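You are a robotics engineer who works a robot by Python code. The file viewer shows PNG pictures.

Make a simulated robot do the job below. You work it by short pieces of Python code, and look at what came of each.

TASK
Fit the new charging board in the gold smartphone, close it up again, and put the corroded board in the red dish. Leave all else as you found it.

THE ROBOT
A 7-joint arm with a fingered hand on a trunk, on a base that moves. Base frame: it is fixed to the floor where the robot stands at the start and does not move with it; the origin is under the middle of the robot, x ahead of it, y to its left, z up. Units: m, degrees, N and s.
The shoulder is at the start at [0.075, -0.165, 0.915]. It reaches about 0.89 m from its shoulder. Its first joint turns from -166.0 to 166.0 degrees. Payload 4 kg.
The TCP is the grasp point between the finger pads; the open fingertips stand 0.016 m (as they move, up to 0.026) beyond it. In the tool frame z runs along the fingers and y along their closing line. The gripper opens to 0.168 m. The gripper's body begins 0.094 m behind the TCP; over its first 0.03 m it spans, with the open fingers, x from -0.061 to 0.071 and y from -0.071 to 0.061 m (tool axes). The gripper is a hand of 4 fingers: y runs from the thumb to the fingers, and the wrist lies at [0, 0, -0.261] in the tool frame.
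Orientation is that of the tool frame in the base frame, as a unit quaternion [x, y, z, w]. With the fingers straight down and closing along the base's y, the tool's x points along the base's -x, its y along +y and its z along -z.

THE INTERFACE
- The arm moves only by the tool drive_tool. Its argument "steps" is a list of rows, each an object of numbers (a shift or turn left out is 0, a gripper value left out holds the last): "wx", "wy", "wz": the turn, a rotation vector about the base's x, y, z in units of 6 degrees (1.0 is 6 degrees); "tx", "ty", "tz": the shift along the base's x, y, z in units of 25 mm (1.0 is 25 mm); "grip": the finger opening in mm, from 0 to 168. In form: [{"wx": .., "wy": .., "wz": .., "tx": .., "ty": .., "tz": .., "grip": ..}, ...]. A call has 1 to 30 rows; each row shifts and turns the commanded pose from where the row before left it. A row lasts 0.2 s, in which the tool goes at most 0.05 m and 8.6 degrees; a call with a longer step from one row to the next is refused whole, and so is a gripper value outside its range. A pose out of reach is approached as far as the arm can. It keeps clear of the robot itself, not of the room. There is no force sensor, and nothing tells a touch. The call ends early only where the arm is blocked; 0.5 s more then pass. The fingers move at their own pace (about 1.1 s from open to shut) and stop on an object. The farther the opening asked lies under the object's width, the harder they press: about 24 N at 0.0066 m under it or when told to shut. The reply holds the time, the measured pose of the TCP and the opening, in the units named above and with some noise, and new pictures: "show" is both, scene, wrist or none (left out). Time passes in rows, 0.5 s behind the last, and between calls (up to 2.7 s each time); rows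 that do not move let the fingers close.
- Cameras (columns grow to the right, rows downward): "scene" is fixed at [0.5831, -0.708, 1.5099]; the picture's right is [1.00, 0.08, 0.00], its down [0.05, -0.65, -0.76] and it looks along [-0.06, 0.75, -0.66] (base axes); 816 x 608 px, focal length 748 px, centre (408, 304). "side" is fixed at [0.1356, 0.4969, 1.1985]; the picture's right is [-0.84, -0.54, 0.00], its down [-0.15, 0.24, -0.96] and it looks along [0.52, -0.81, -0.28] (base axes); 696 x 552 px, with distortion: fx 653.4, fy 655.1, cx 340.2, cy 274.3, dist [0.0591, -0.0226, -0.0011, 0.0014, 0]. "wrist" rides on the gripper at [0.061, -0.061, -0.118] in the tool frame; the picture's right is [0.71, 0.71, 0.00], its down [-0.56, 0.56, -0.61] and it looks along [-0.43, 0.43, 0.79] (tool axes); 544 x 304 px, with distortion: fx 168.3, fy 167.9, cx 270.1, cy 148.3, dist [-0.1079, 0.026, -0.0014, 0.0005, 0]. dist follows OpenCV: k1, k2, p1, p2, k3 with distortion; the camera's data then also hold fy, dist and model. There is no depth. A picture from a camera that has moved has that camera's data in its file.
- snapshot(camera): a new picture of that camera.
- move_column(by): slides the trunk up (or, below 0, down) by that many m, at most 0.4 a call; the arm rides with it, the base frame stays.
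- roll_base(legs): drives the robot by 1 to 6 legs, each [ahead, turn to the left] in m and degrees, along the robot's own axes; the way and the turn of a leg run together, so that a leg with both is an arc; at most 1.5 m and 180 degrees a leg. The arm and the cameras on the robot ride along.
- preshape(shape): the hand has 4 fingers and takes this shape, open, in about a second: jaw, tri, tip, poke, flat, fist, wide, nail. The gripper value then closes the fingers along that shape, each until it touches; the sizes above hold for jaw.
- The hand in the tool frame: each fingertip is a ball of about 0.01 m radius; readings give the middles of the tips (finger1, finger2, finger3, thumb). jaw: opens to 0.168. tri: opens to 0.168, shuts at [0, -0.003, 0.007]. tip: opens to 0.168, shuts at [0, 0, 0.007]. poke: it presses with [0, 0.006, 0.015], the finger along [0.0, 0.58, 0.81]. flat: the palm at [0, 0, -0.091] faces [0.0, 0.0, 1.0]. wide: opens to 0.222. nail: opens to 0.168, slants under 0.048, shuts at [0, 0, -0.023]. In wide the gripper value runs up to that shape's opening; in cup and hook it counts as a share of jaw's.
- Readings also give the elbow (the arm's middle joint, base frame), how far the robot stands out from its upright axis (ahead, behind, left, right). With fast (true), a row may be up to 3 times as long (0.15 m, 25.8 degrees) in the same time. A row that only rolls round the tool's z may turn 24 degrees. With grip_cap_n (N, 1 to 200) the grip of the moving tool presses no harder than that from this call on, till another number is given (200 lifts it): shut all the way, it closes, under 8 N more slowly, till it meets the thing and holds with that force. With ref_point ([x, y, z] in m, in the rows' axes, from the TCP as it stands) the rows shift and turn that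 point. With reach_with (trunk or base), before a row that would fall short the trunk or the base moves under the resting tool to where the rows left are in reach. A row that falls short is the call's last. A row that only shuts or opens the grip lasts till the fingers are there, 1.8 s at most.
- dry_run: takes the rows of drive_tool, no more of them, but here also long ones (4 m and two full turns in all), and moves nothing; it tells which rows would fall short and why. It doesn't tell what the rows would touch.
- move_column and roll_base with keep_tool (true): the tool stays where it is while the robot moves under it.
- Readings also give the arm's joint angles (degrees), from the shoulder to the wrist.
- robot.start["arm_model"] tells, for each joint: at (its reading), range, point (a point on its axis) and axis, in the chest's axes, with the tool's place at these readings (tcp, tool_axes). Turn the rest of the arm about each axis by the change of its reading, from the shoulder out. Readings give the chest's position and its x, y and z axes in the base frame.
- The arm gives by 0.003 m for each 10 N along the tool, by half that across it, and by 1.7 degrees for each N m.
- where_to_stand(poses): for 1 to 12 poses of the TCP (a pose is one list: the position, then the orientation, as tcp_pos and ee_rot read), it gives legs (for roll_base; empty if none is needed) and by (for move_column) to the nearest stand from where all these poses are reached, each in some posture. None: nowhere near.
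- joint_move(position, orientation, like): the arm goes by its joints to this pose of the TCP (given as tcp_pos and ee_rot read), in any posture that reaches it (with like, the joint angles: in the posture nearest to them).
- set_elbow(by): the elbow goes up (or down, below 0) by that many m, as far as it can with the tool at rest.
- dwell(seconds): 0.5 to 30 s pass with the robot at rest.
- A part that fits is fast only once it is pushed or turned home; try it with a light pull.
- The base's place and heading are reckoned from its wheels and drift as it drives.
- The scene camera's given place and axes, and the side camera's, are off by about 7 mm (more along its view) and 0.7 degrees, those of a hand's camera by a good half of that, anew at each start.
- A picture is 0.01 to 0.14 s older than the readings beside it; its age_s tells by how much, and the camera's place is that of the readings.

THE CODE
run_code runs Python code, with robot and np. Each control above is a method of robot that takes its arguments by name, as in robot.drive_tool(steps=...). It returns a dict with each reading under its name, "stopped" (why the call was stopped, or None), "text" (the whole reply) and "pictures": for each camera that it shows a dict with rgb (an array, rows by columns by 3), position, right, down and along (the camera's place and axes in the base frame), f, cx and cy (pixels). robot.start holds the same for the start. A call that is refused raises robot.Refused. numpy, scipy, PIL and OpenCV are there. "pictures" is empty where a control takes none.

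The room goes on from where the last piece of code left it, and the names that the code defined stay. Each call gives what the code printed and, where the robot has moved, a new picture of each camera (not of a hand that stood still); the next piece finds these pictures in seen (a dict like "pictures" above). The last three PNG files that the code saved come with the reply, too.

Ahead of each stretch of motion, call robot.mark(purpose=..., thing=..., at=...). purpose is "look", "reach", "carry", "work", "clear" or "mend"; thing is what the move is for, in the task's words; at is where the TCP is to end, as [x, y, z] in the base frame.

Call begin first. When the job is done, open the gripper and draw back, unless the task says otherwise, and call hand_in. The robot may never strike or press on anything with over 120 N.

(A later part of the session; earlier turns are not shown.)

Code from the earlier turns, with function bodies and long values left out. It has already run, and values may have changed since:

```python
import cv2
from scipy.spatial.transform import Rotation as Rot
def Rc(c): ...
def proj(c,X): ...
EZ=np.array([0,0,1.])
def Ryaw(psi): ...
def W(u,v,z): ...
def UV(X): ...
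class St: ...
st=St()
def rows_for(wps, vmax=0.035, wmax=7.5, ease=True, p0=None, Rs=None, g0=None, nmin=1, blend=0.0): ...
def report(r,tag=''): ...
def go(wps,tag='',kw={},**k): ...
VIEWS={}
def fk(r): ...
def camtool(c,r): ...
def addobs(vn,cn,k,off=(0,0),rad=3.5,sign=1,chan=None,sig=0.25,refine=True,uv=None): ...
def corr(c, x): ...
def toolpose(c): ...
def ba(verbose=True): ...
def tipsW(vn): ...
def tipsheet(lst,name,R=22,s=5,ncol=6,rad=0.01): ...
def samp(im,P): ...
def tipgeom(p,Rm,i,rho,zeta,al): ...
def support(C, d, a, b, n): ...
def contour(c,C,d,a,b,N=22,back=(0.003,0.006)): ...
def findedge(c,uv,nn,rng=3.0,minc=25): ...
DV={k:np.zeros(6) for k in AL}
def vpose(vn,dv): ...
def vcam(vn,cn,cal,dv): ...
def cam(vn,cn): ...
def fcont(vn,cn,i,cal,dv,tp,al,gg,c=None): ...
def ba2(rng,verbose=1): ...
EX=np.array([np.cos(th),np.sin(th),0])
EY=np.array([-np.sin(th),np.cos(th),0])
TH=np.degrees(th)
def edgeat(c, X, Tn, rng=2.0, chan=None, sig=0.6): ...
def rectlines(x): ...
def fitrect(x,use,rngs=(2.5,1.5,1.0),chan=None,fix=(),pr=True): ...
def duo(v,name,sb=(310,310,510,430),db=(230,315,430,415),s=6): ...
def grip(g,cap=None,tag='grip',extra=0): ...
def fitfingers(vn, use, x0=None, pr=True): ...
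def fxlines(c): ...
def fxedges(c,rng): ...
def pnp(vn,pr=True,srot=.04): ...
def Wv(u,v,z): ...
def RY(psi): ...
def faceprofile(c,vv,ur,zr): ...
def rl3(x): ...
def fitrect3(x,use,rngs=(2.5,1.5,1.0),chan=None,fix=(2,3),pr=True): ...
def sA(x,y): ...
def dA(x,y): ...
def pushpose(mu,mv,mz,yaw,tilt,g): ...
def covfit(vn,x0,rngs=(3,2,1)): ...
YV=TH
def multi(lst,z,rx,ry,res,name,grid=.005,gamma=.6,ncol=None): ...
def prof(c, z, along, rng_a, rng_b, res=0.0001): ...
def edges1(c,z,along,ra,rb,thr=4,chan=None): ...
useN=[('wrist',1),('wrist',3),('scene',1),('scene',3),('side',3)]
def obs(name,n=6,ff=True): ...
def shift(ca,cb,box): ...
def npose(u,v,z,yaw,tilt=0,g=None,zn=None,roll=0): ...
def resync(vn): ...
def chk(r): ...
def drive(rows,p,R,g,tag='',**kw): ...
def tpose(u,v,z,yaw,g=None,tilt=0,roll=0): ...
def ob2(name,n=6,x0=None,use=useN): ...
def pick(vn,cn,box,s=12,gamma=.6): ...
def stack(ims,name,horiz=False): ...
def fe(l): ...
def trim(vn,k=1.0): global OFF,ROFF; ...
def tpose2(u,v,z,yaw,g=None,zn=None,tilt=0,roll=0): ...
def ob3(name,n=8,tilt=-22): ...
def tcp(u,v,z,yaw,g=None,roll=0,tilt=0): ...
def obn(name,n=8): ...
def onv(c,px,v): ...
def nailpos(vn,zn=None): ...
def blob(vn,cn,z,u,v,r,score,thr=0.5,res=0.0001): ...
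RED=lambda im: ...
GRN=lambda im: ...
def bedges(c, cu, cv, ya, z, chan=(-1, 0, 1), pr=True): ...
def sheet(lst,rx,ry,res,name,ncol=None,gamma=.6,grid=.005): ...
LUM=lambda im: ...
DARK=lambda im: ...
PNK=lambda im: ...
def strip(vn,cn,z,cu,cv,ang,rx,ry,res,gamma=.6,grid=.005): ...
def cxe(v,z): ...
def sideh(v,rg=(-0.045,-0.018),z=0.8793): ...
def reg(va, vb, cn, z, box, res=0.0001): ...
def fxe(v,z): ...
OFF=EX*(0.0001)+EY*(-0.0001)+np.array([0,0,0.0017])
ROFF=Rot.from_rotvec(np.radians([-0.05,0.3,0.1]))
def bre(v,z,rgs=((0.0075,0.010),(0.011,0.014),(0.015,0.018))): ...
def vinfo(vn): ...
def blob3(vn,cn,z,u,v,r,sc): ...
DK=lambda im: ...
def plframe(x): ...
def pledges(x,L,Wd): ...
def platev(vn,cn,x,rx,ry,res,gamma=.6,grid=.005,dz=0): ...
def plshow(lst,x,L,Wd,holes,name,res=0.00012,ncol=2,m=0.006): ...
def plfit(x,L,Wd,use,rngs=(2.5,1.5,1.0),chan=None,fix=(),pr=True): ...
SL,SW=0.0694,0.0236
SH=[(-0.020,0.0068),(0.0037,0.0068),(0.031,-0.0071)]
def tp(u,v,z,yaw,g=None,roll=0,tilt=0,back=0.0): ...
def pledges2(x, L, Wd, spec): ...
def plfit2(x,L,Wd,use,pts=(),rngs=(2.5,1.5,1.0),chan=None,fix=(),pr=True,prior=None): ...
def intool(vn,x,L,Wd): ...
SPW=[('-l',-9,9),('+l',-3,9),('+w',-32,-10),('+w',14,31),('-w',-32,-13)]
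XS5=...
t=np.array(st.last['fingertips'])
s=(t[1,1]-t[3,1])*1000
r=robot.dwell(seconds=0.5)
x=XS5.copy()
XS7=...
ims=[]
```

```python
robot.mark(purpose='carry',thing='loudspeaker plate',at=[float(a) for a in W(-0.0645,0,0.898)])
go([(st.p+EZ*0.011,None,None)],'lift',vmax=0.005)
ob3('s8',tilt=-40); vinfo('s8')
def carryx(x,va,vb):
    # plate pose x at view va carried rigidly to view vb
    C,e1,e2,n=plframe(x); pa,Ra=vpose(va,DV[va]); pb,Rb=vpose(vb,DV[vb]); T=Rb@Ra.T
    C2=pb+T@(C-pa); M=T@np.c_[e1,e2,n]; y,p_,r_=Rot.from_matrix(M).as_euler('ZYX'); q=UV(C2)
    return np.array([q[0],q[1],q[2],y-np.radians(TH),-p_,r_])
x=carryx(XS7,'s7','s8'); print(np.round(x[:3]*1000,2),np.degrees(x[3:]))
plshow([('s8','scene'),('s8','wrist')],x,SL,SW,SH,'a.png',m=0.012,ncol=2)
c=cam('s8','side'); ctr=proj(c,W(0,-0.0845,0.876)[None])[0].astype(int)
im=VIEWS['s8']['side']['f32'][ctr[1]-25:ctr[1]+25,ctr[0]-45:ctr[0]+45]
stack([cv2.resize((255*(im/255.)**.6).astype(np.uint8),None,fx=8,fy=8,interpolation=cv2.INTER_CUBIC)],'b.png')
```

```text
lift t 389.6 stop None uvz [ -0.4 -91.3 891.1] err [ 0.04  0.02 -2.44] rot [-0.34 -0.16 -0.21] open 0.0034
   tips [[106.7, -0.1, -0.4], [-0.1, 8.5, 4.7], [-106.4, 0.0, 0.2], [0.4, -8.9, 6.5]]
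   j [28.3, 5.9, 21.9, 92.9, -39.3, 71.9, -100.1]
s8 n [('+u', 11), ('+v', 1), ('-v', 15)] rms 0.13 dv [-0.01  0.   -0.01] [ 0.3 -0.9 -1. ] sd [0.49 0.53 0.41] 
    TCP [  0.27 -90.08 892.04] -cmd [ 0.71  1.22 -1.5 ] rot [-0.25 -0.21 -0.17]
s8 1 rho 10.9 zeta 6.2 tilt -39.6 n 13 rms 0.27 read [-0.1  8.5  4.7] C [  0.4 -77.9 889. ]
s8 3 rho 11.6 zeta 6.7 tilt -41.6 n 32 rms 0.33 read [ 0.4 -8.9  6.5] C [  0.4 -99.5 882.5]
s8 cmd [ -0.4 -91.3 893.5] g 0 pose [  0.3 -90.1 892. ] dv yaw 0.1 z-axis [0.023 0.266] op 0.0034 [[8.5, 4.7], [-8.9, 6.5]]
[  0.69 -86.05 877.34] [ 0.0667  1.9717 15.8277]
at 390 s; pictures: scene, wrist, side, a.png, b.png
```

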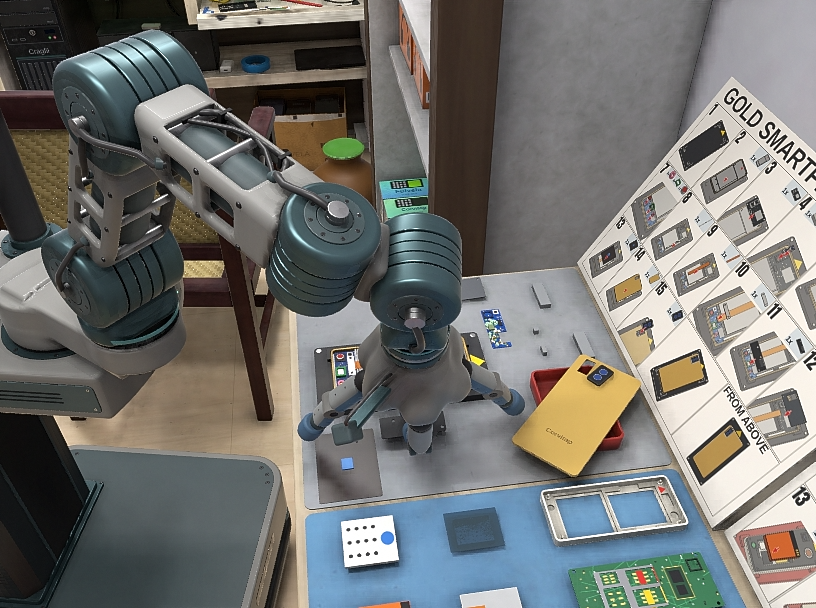

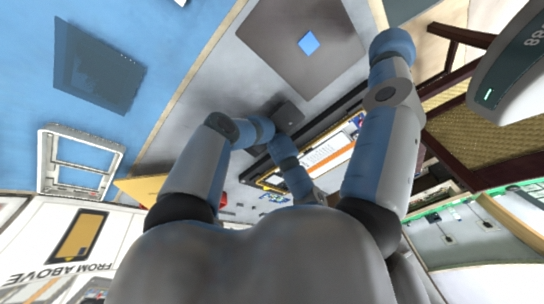

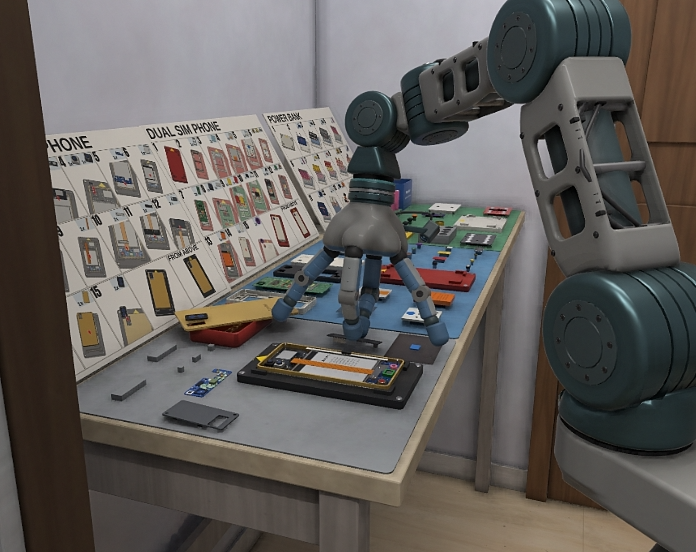

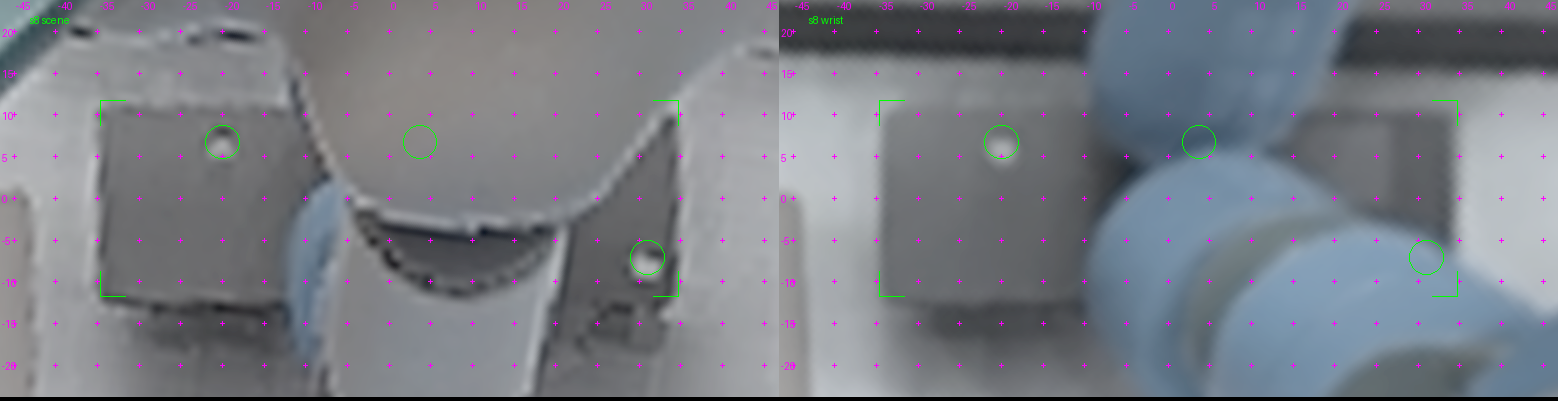

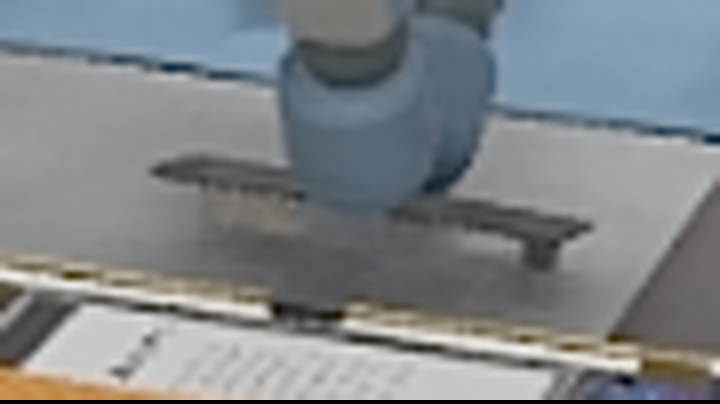

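```python
XS8=plfit2(x,SL,SW,[(cam('s8','wrist'),SPW),(cam('s8','scene'),[('-l',-9,7),('-w',-32,-15),('+l',-9,5),('+w',-32,-15)]),(cam('s8','side'),[('+w',15,32),('-w',15,32),('-w',-32,-16)])],prior=[2e-3,2e-3,.5e-3,.05,.02,.03])
intool('s8',XS8,SL,SW)
def inhand(x,vn):
    C,e1,e2,n=plframe(x); p,Rm=vpose(vn,DV[vn]); return Rm.T@(C-p),Rm.T@np.c_[e1,e2,n]
def forplate(x,IH,g=None):
    C,e1,e2,n=plframe(x); Rm=np.c_[e1,e2,n]@IH[1].T; return (C-Rm@IH[0]+OFF,ROFF*Rot.from_matrix(Rm),g)
IH=inhand(XS8,'s8'); print(np.round(IH[0]*1000,2),np.round(IH[1],3))
SEAT=np.array([-0.0645,0.0,0.8816,-np.pi/2,0,0])
OFF=EX*0.0002+EY*0.0001+EZ*0.0018; ROFF=Rot.from_rotvec(np.radians([0.3,-0.1,0.15]))
def up(x,dz): y=np.array(x,float); y[2]+=dz; return y
hv=forplate(up(SEAT,0.0095),IH); print(np.round(UV(hv[0])*1000,1))
wps=[tcp(-0.008,-0.082,0.912,YV-6,None,roll=-11,tilt=-1),tcp(-0.045,-0.030,0.917,YV-55,None,roll=-3),(hv[0]+EZ*0.005,hv[1],None),hv]
rows=rows_for(wps,vmax=0.018,wmax=7)[0]; print(len(rows)); print(robot.dry_run(steps=rows)['text'][:300])
```

```text
-l 0.11/0.11 +l 0.07/0.11 +w -0.03/0.19 +w -0.02/0.17 -w 0.03/0.34 | -l -0.27/0.14 -w 0.21/0.32 +l 0.00/0.17 +w -0.27/0.14 | +w -0.55/0.16 -w 0.19/0.30 -w -0.00/0.17 | 
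 c [  0.57 -86.88 877.35] ypr [ 0.04  1.72 13.18]
{'+l': [-34.64, -0.57, 14.81], '-l': [34.75, -1.07, 15.21], '+w': [0.14, 10.97, 15.48], '-w': [-0.03, -12.61, 14.55]}
[ 0.05 -0.82 15.01] [[-1.     0.007  0.006]
 [ 0.007  0.999  0.039]
 [-0.006  0.039 -0.999]]
[-64.1  -0.  907.9]
16
every row is in reach
fingertips at the last pose, as now bent (base frame): [[0.441, -0.011, 0.908], [0.472, -0.114, 0.903], [0.487, -0.22, 0.907], [0.455, -0.117, 0.901]]
at 390 s; pictures: scene, wrist, side
```

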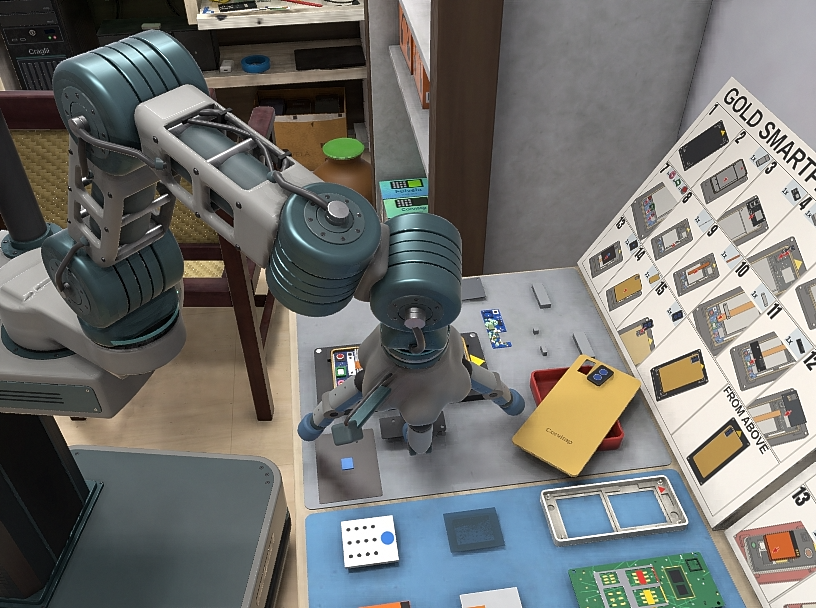

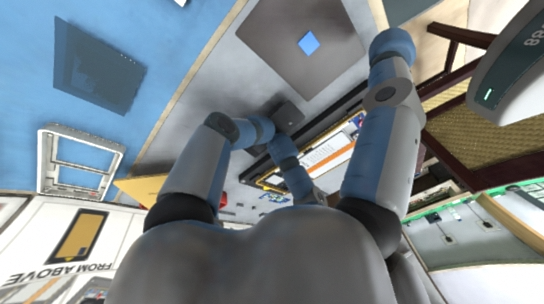

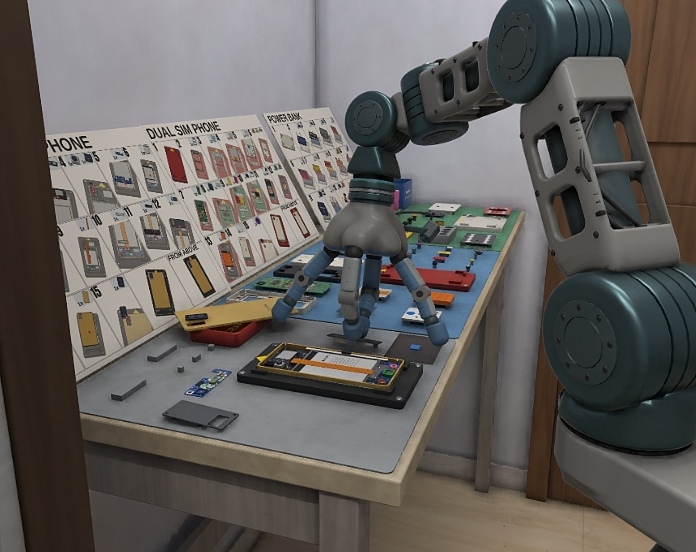

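```python
sheet([('spk11','wrist',0.8803),('s8','wrist',0.8803),('spk11','side',0.8803),('s8','side',0.8803),('spk11','scene',0.8803),('s8','scene',0.8803)],(-0.082,-0.040),(-0.04,0.04),0.00016,'a.png')
for vn in ['spk11','top4','s8','s4']:
    print(vn,fe(edges1(cam(vn,'side'),0.8803,'u',(0.004,0.014),(-0.068,-0.048),thr=15)) if False else '')
print('side reg',reg('spk11','s8','side',0.8803,(-0.064,-0.051,-0.009,0.024)),reg('top4','s8','side',0.8803,(-0.064,-0.051,-0.009,0.024)))
```

```text
spk11 
top4 
s8 
s4 
side reg (0.1, -0.0, 0.87) (0.0, 0.2, 0.84)
at 390 s; pictures: a.png
```

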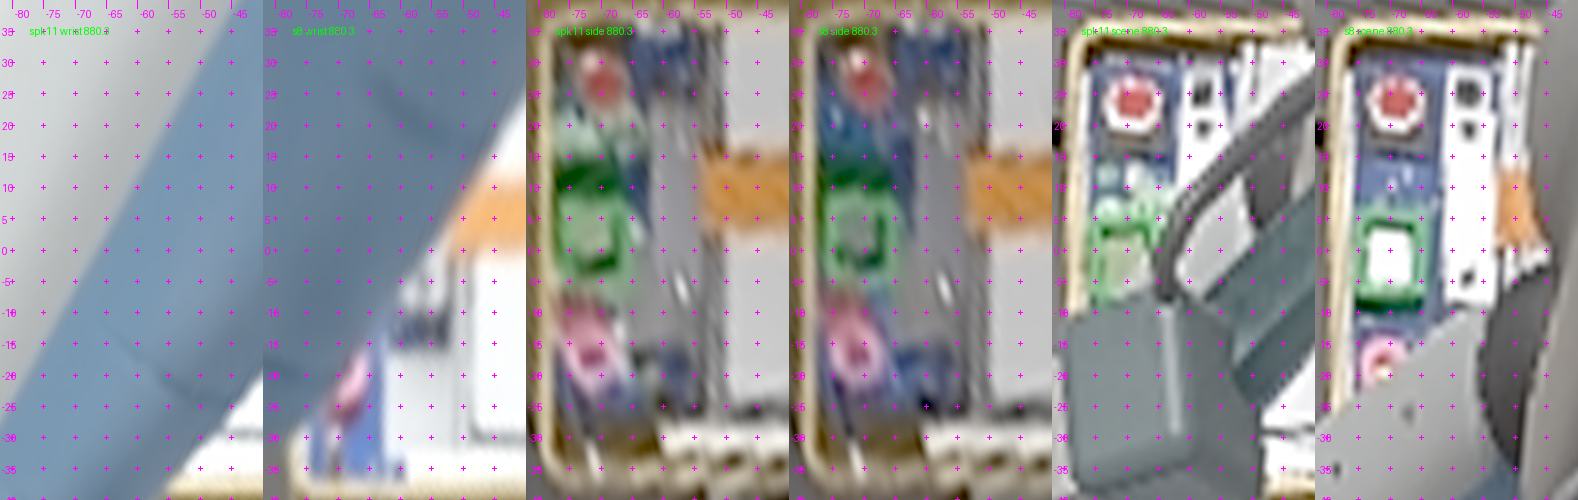

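```python
go(wps,'carry',vmax=0.018,wmax=7)
ob3('s9',tilt=-40); vinfo('s9')
x=carryx(XS8,'s8','s9'); print(np.round(x[:3]*1000,2),np.degrees(x[3:]))
plshow([('s9','scene'),('s9','wrist'),('s9','side')],x,SL,SW,SH,'a.png',m=0.012,ncol=2)
```

```text
carry t 393.3 stop None uvz [-64.8  -0.4 907.9] err [-0.75 -0.36 -0.03] rot [-0.16  0.12  0.09] open 0.0034
   tips [[106.7, -0.1, -0.4], [-0.1, 8.5, 4.7], [-106.4, 0.0, 0.2], [0.4, -8.9, 6.5]]
   j [7.9, 16.2, -13.0, 128.4, -3.8, 63.1, -33.2]
s9 n [('+u', 4), ('-u', 22), ('+v', 18), ('-v', 11)] rms 0.11 dv [-0.    0.    0.01] [-2.9 -0.3 -0.4] sd [0.11 0.1  0.27] 
    TCP [-64.33   0.18 907.48] -cmd [-0.26  0.22 -0.46] rot [-0.19  0.12  0.05]
s9 1 rho 11.6 zeta 6.6 tilt -35.7 n 28 rms 0.22 read [-0.1  8.5  4.7] C [-52.5   0.2 901.4]
s9 3 rho 12.2 zeta 6.4 tilt -36.4 n 35 rms 0.26 read [ 0.4 -8.9  6.5] C [-76.3   0.3 900.6]
s9 cmd [-64.1  -0.  907.9] g 0 pose [-64.3   0.2 907.5] dv yaw -90.2 z-axis [0.039 0.008] op 0.0034 [[8.5, 4.7], [-8.9, 6.5]]
[-64.56   0.35 892.44] [-89.7966  -0.1157   0.0019]
at 393 s; pictures: scene, wrist, side, a.png
```

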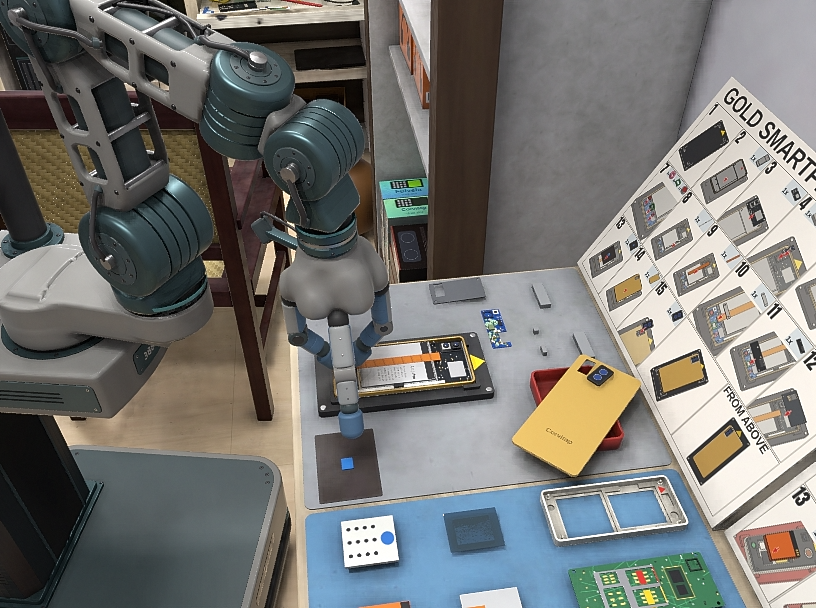

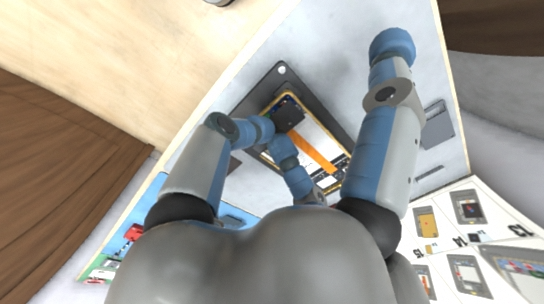

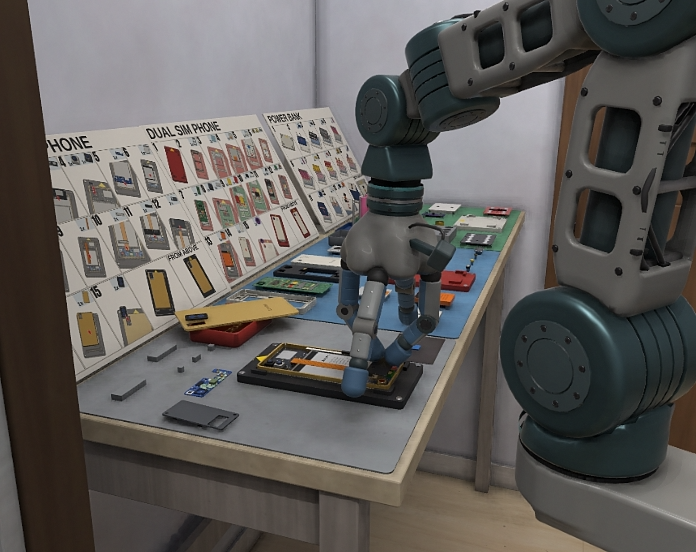

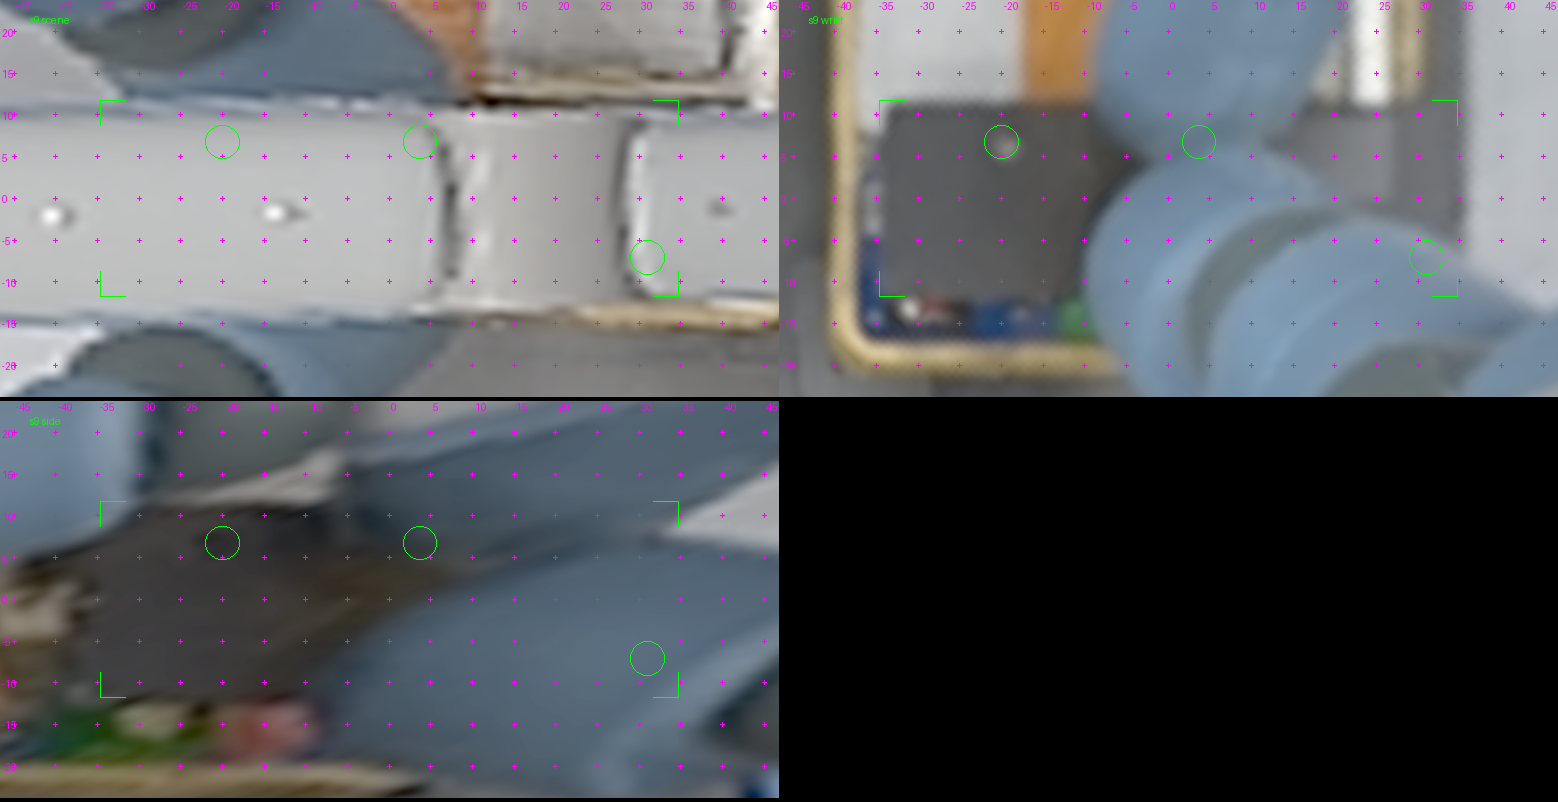

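```python
SPH=[('-l',-9,9),('+l',-1,9),('+w',-32,-11),('+w',18,29),('-w',-32,-13)]
for vn in ['spk0','spk1','spk2']:
    xo=plfit2(SEAT,SL,SW,[(cam(vn,'wrist'),SPH)],prior=[1e-2,1e-2,1e-5,.1,1e-4,1e-4],rngs=(1.5,1.0))
XS9=plfit2(x,SL,SW,[(cam('s9','wrist'),SPH)],prior=[1e-2,1e-2,1e-5,.1,1e-4,1e-4],rngs=(1.5,1.0))
XS9b=plfit2(x,SL,SW,[(cam('s9','wrist'),SPH),(cam('s9','side'),[('-w',-30,-10),('+w',-28,-12)])],prior=[1e-2,1e-2,1e-3,.1,.02,.02],rngs=(1.5,1.0))
plshow([('spk1','wrist'),('s9','wrist'),('spk1','side'),('s9','side')],{'spk1':SEAT,'s9':XS9},SL,SW,SH,'a.png',m=0.006,ncol=2,res=0.0001)
```

```text
-l -0.06/0.11 +l 0.86/0.03 +w -0.07/0.10 +w -0.06/0.43 -w 1.29/0.11 | 
 c [-64.77   1.28 881.6 ] ypr [-88.99   0.     0.  ]
-l -0.09/0.15 +l 0.92/0.08 +w -0.12/0.24 +w -0.76/0.45 -w 1.49/0.13 | 
 c [-64.93   1.38 881.6 ] ypr [-89.4   0.    0. ]
-l -0.05/0.21 +l 0.91/0.06 +w -0.12/0.21 +w -0.74/0.46 -w 1.49/0.10 | 
 c [-64.81   1.38 881.6 ] ypr [-89.34   0.     0.  ]
-l -0.21/0.49 +l 0.69/0.06 +w -0.13/0.07 +w -0.08/0.28 -w 0.62/0.35 | 
 c [-64.6    0.03 892.44] ypr [-89.6   -0.12   0.  ]
-l -0.03/0.45 +l -0.02/0.13 +w -0.10/0.06 +w -0.21/0.36 -w 0.18/0.51 | -w 0.14/0.38 +w 0.03/0.19 | 
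 c [-65.31   0.14 893.05] ypr [-90.17   0.71   3.18]
at 393 s; pictures: a.png
```

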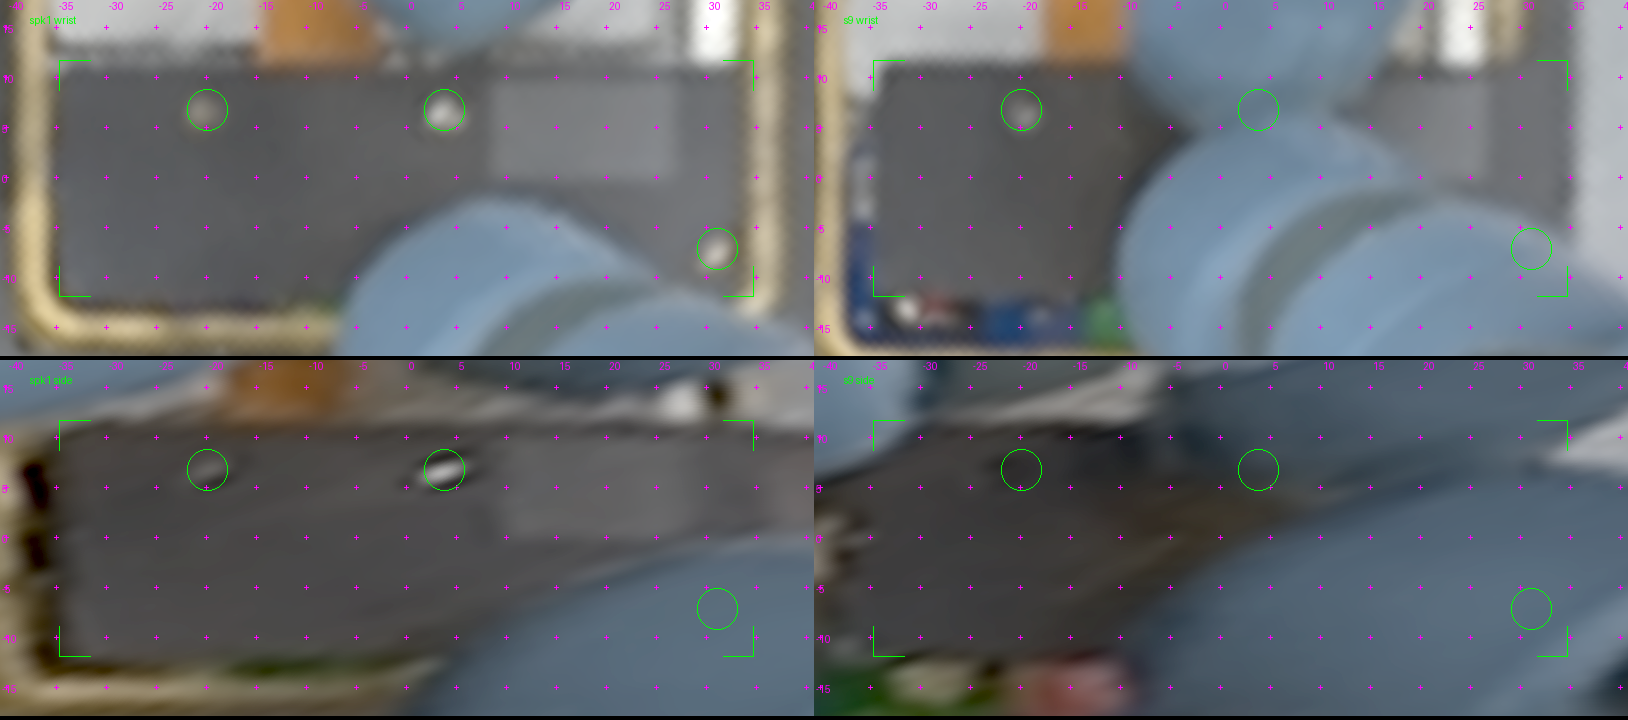

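```python
go([(st.p-EZ*0.0050,None,None)],'down',vmax=0.003)
ob3('s10',tilt=-40); vinfo('s10')
x=carryx(XS9,'s9','s10'); print(np.round(x[:3]*1000,2),np.degrees(x[3:]))
XS10=plfit2(x,SL,SW,[(cam('s10','wrist'),SPH[1:])],prior=[1e-2,1e-4,1e-5,.1,1e-4,1e-4],rngs=(1.5,1.0))
plshow([('spk1','wrist'),('s10','wrist'),('spk1','side'),('s10','side')],{'spk1':SEAT,'s10':np.r_[SEAT[:2],x[2],SEAT[3:]]},SL,SW,SH,'a.png',m=0.006,ncol=2,res=0.0001)
```

```text
down t 394.3 stop None uvz [-64.5  -0.1 901.6] err [-0.47 -0.01 -1.33] rot [-0.09  0.21  0.16] open 0.0034
   tips [[106.7, -0.1, -0.4], [-0.1, 8.5, 4.7], [-106.4, 0.0, 0.2], [0.4, -8.9, 6.5]]
   j [7.9, 16.2, -12.8, 129.2, -3.7, 62.0, -33.4]
s10 n [('+u', 1), ('-u', 21), ('+v', 17), ('-v', 11)] rms 0.08 dv [0. 0. 0.] [-0.4 -0.2 -0.3] sd [0.11 0.11 0.29] 
    TCP [-64.95   0.19 902.11] -cmd [-0.89  0.24 -0.82] rot [-0.12  0.13  0.11]
s10 1 rho 11.6 zeta 6.7 tilt -38.2 n 28 rms 0.21 read [-0.1  8.5  4.7] C [-53.1   0.2 895.9]
s10 3 rho 12.4 zeta 6.4 tilt -32.9 n 35 rms 0.35 read [ 0.4 -8.9  6.5] C [-77.1   0.3 895.3]
s10 cmd [-64.1  -0.  902.9] g 0 pose [-65.    0.2 902.1] dv yaw -90.2 z-axis [0.039 0.009] op 0.0034 [[8.5, 4.7], [-8.9, 6.5]]
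[-65.22   0.06 887.08] [-89.5494  -0.1799   0.015 ]
+l 0.15/0.56 +w -0.12/0.10 +w -0.00/0.12 -w 0.38/0.34 | 
 c [-65.25   0.04 887.08] ypr [-89.58  -0.18   0.02]
at 394 s; pictures: scene, wrist, side, a.png
```

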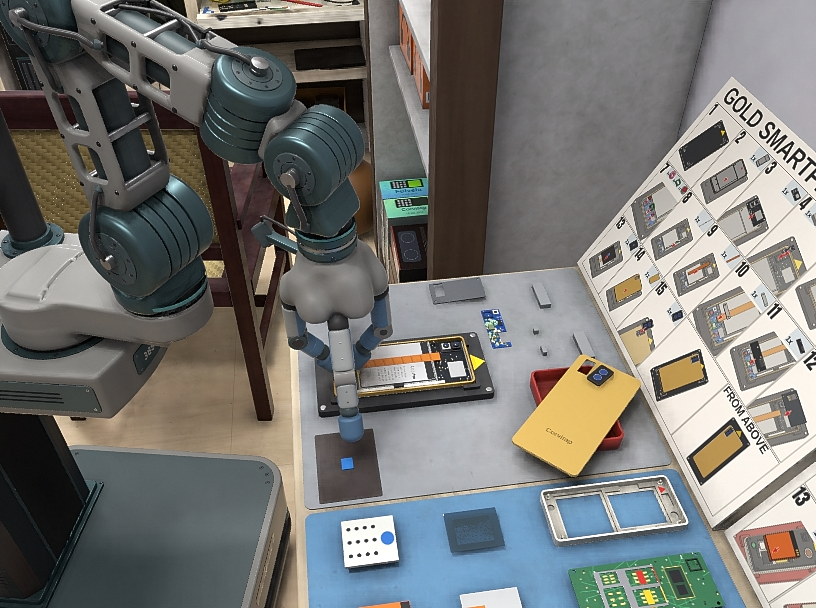

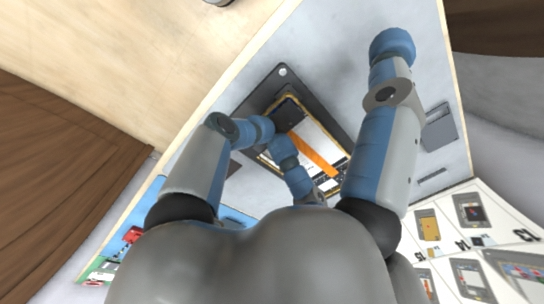

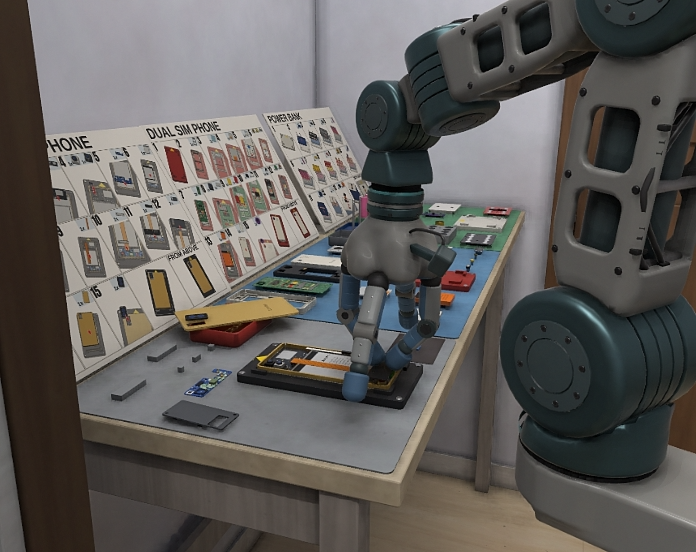

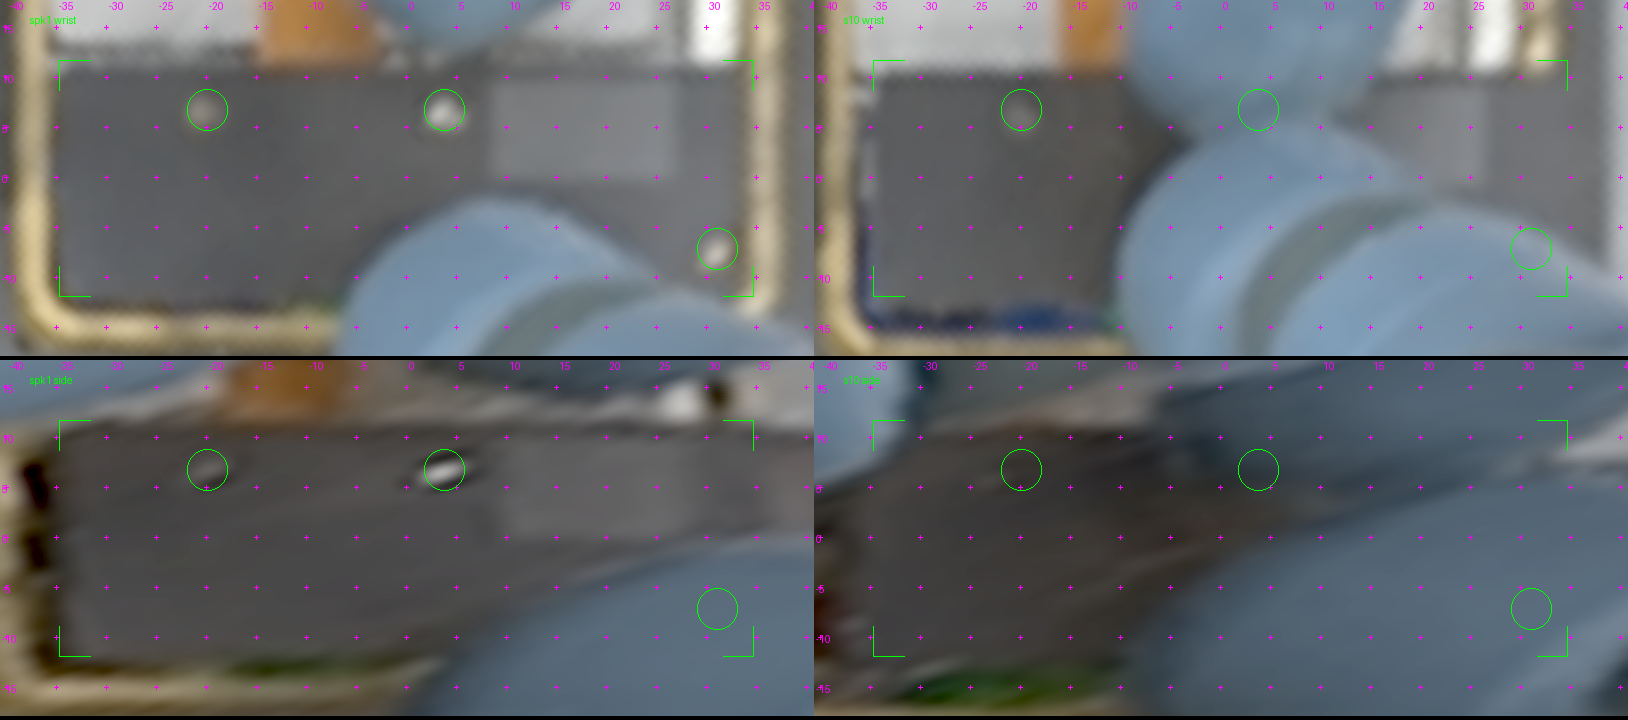

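```python
go([(st.p-EZ*0.0034+EX*0.0006,None,None)],'down',vmax=0.002)
ob3('s11',tilt=-40); vinfo('s11')
x=carryx(XS9,'s9','s11'); print(np.round(x[:3]*1000,2),np.degrees(x[3:]))
XS11=plfit2(x,SL,SW,[(cam('s11','wrist'),SPH[2:])],prior=[1e-2,1e-4,1e-5,.1,1e-4,1e-4],rngs=(1.5,1.0))
plshow([('spk1','wrist'),('s11','wrist'),('spk1','side'),('s11','side')],{'spk1':SEAT,'s11':np.r_[SEAT[:2],x[2],SEAT[3:]]},SL,SW,SH,'a.png',m=0.006,ncol=2,res=0.0001)
```

```text
down t 395.4 stop None uvz [-64.4  -0.8 899.2] err [-0.93 -0.76 -0.33] rot [-0.09  0.21  0.16] open 0.0034
   tips [[106.7, -0.1, -0.4], [-0.1, 8.5, 4.7], [-106.4, 0.0, 0.2], [0.4, -8.9, 6.5]]
   j [7.9, 16.1, -12.5, 129.7, -3.6, 61.2, -33.4]
s11 n [('+u', 1), ('-u', 21), ('+v', 17), ('-v', 11)] rms 0.13 dv [-0.    0.    0.01] [-1.1 -0.7 -0.6] sd [0.11 0.11 0.28] 
    TCP [-64.71   0.2  898.57] -cmd [-1.24  0.25 -0.97] rot [-0.23  0.14  0.02]
s11 1 rho 11.7 zeta 6.6 tilt -39.0 n 24 rms 0.25 read [-0.1  8.5  4.7] C [-52.8   0.2 892.4]
s11 3 rho 12.1 zeta 6.2 tilt -42.8 n 34 rms 0.25 read [ 0.4 -8.9  6.5] C [-76.5   0.3 891.9]
s11 cmd [-63.5  -0.  899.5] g 0 pose [-64.7   0.2 898.6] dv yaw -90.2 z-axis [0.039 0.007] op 0.0034 [[8.5, 4.7], [-8.9, 6.5]]
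[-64.99   0.05 883.54] [-89.6377  -0.0741  -0.021 ]
+w -0.62/0.40 +w -0.20/0.43 -w 0.13/0.13 | 
 c [-64.58   0.05 883.54] ypr [-89.24  -0.07  -0.02]
at 395 s; pictures: scene, wrist, side, a.png
```

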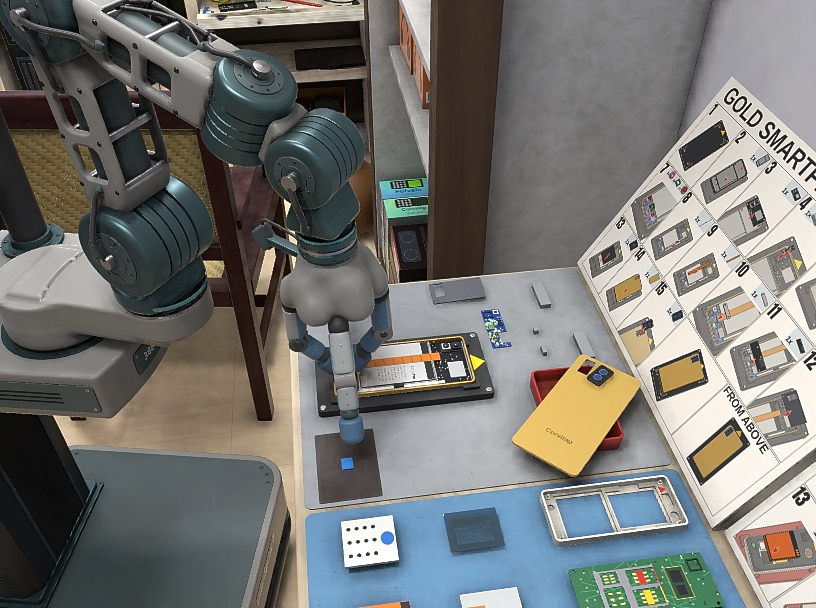

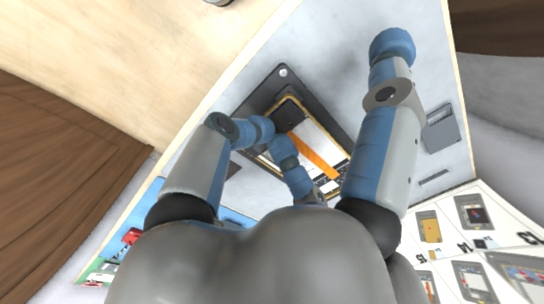

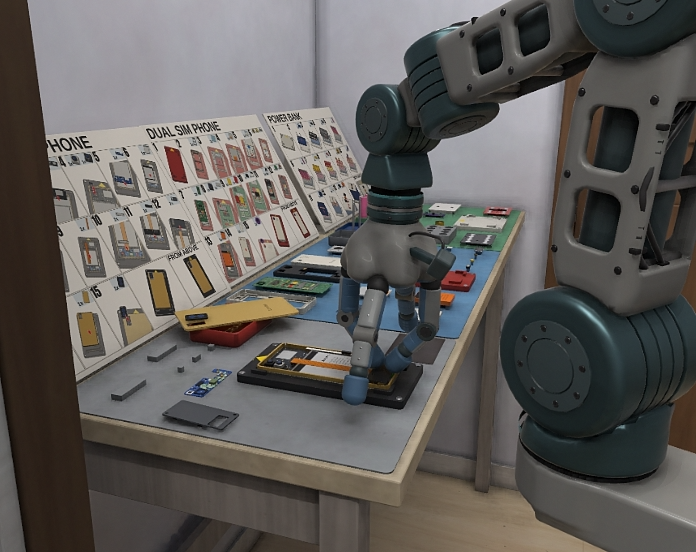

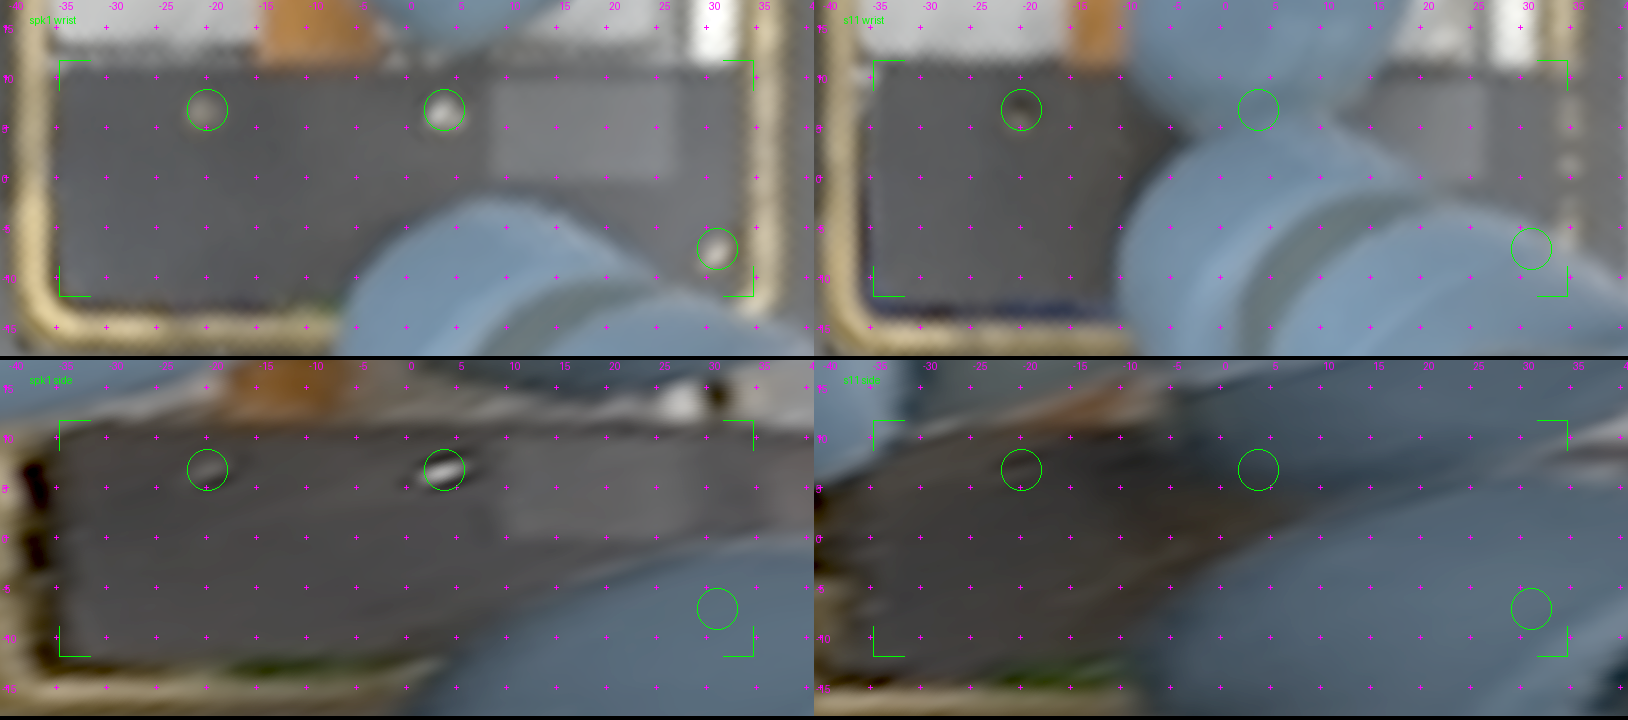

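```python
go([(st.p-EZ*0.0022+EX*0.0001,None,None)],'seat',vmax=0.0015)
ob3('s12',tilt=-40); vinfo('s12')
x=carryx(XS9,'s9','s12'); print(np.round(x[:3]*1000,2),np.degrees(x[3:]))
plshow([('spk1','wrist'),('s12','wrist'),('spk1','side'),('s12','side')],{'spk1':SEAT,'s12':np.r_[SEAT[:2],x[2],SEAT[3:]]},SL,SW,SH,'a.png',m=0.006,ncol=2,res=0.0001)
```

```text
seat t 396.3 stop None uvz [-64.8   0.3 898.1] err [-1.39  0.34  0.77] rot [-0.07  0.05  0.16] open 0.0035
   tips [[106.7, -0.1, -0.4], [0.0, 8.0, 4.8], [-106.4, 0.0, 0.2], [0.4, -8.9, 6.5]]
   j [7.9, 16.1, -12.4, 129.9, -3.5, 61.0, -33.5]
s12 n [('+u', 1), ('-u', 20), ('+v', 16), ('-v', 11)] rms 0.08 dv [-0.  0. -0.] [-1.1 -2.5 -0.3] sd [0.11 0.11 0.28] 
    TCP [-65.04   0.37 897.69] -cmd [-1.67  0.41  0.35] rot [-0.18  0.08  0.16]
s12 1 rho 11.7 zeta 6.6 tilt -38.0 n 23 rms 0.18 read [0.  8.  4.8] C [-53.1   0.4 891.6]
s12 3 rho 12.3 zeta 6.0 tilt -35.8 n 33 rms 0.28 read [ 0.4 -8.9  6.5] C [-77.1   0.4 891.2]
s12 cmd [-63.4  -0.  897.3] g 0 pose [-65.    0.4 897.7] dv yaw -90.1 z-axis [0.04  0.008] op 0.0035 [[8.0, 4.8], [-8.9, 6.5]]
[-65.3    0.22 882.65] [-89.4923  -0.1167   0.0454]
at 396 s; pictures: scene, wrist, side, a.png
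```

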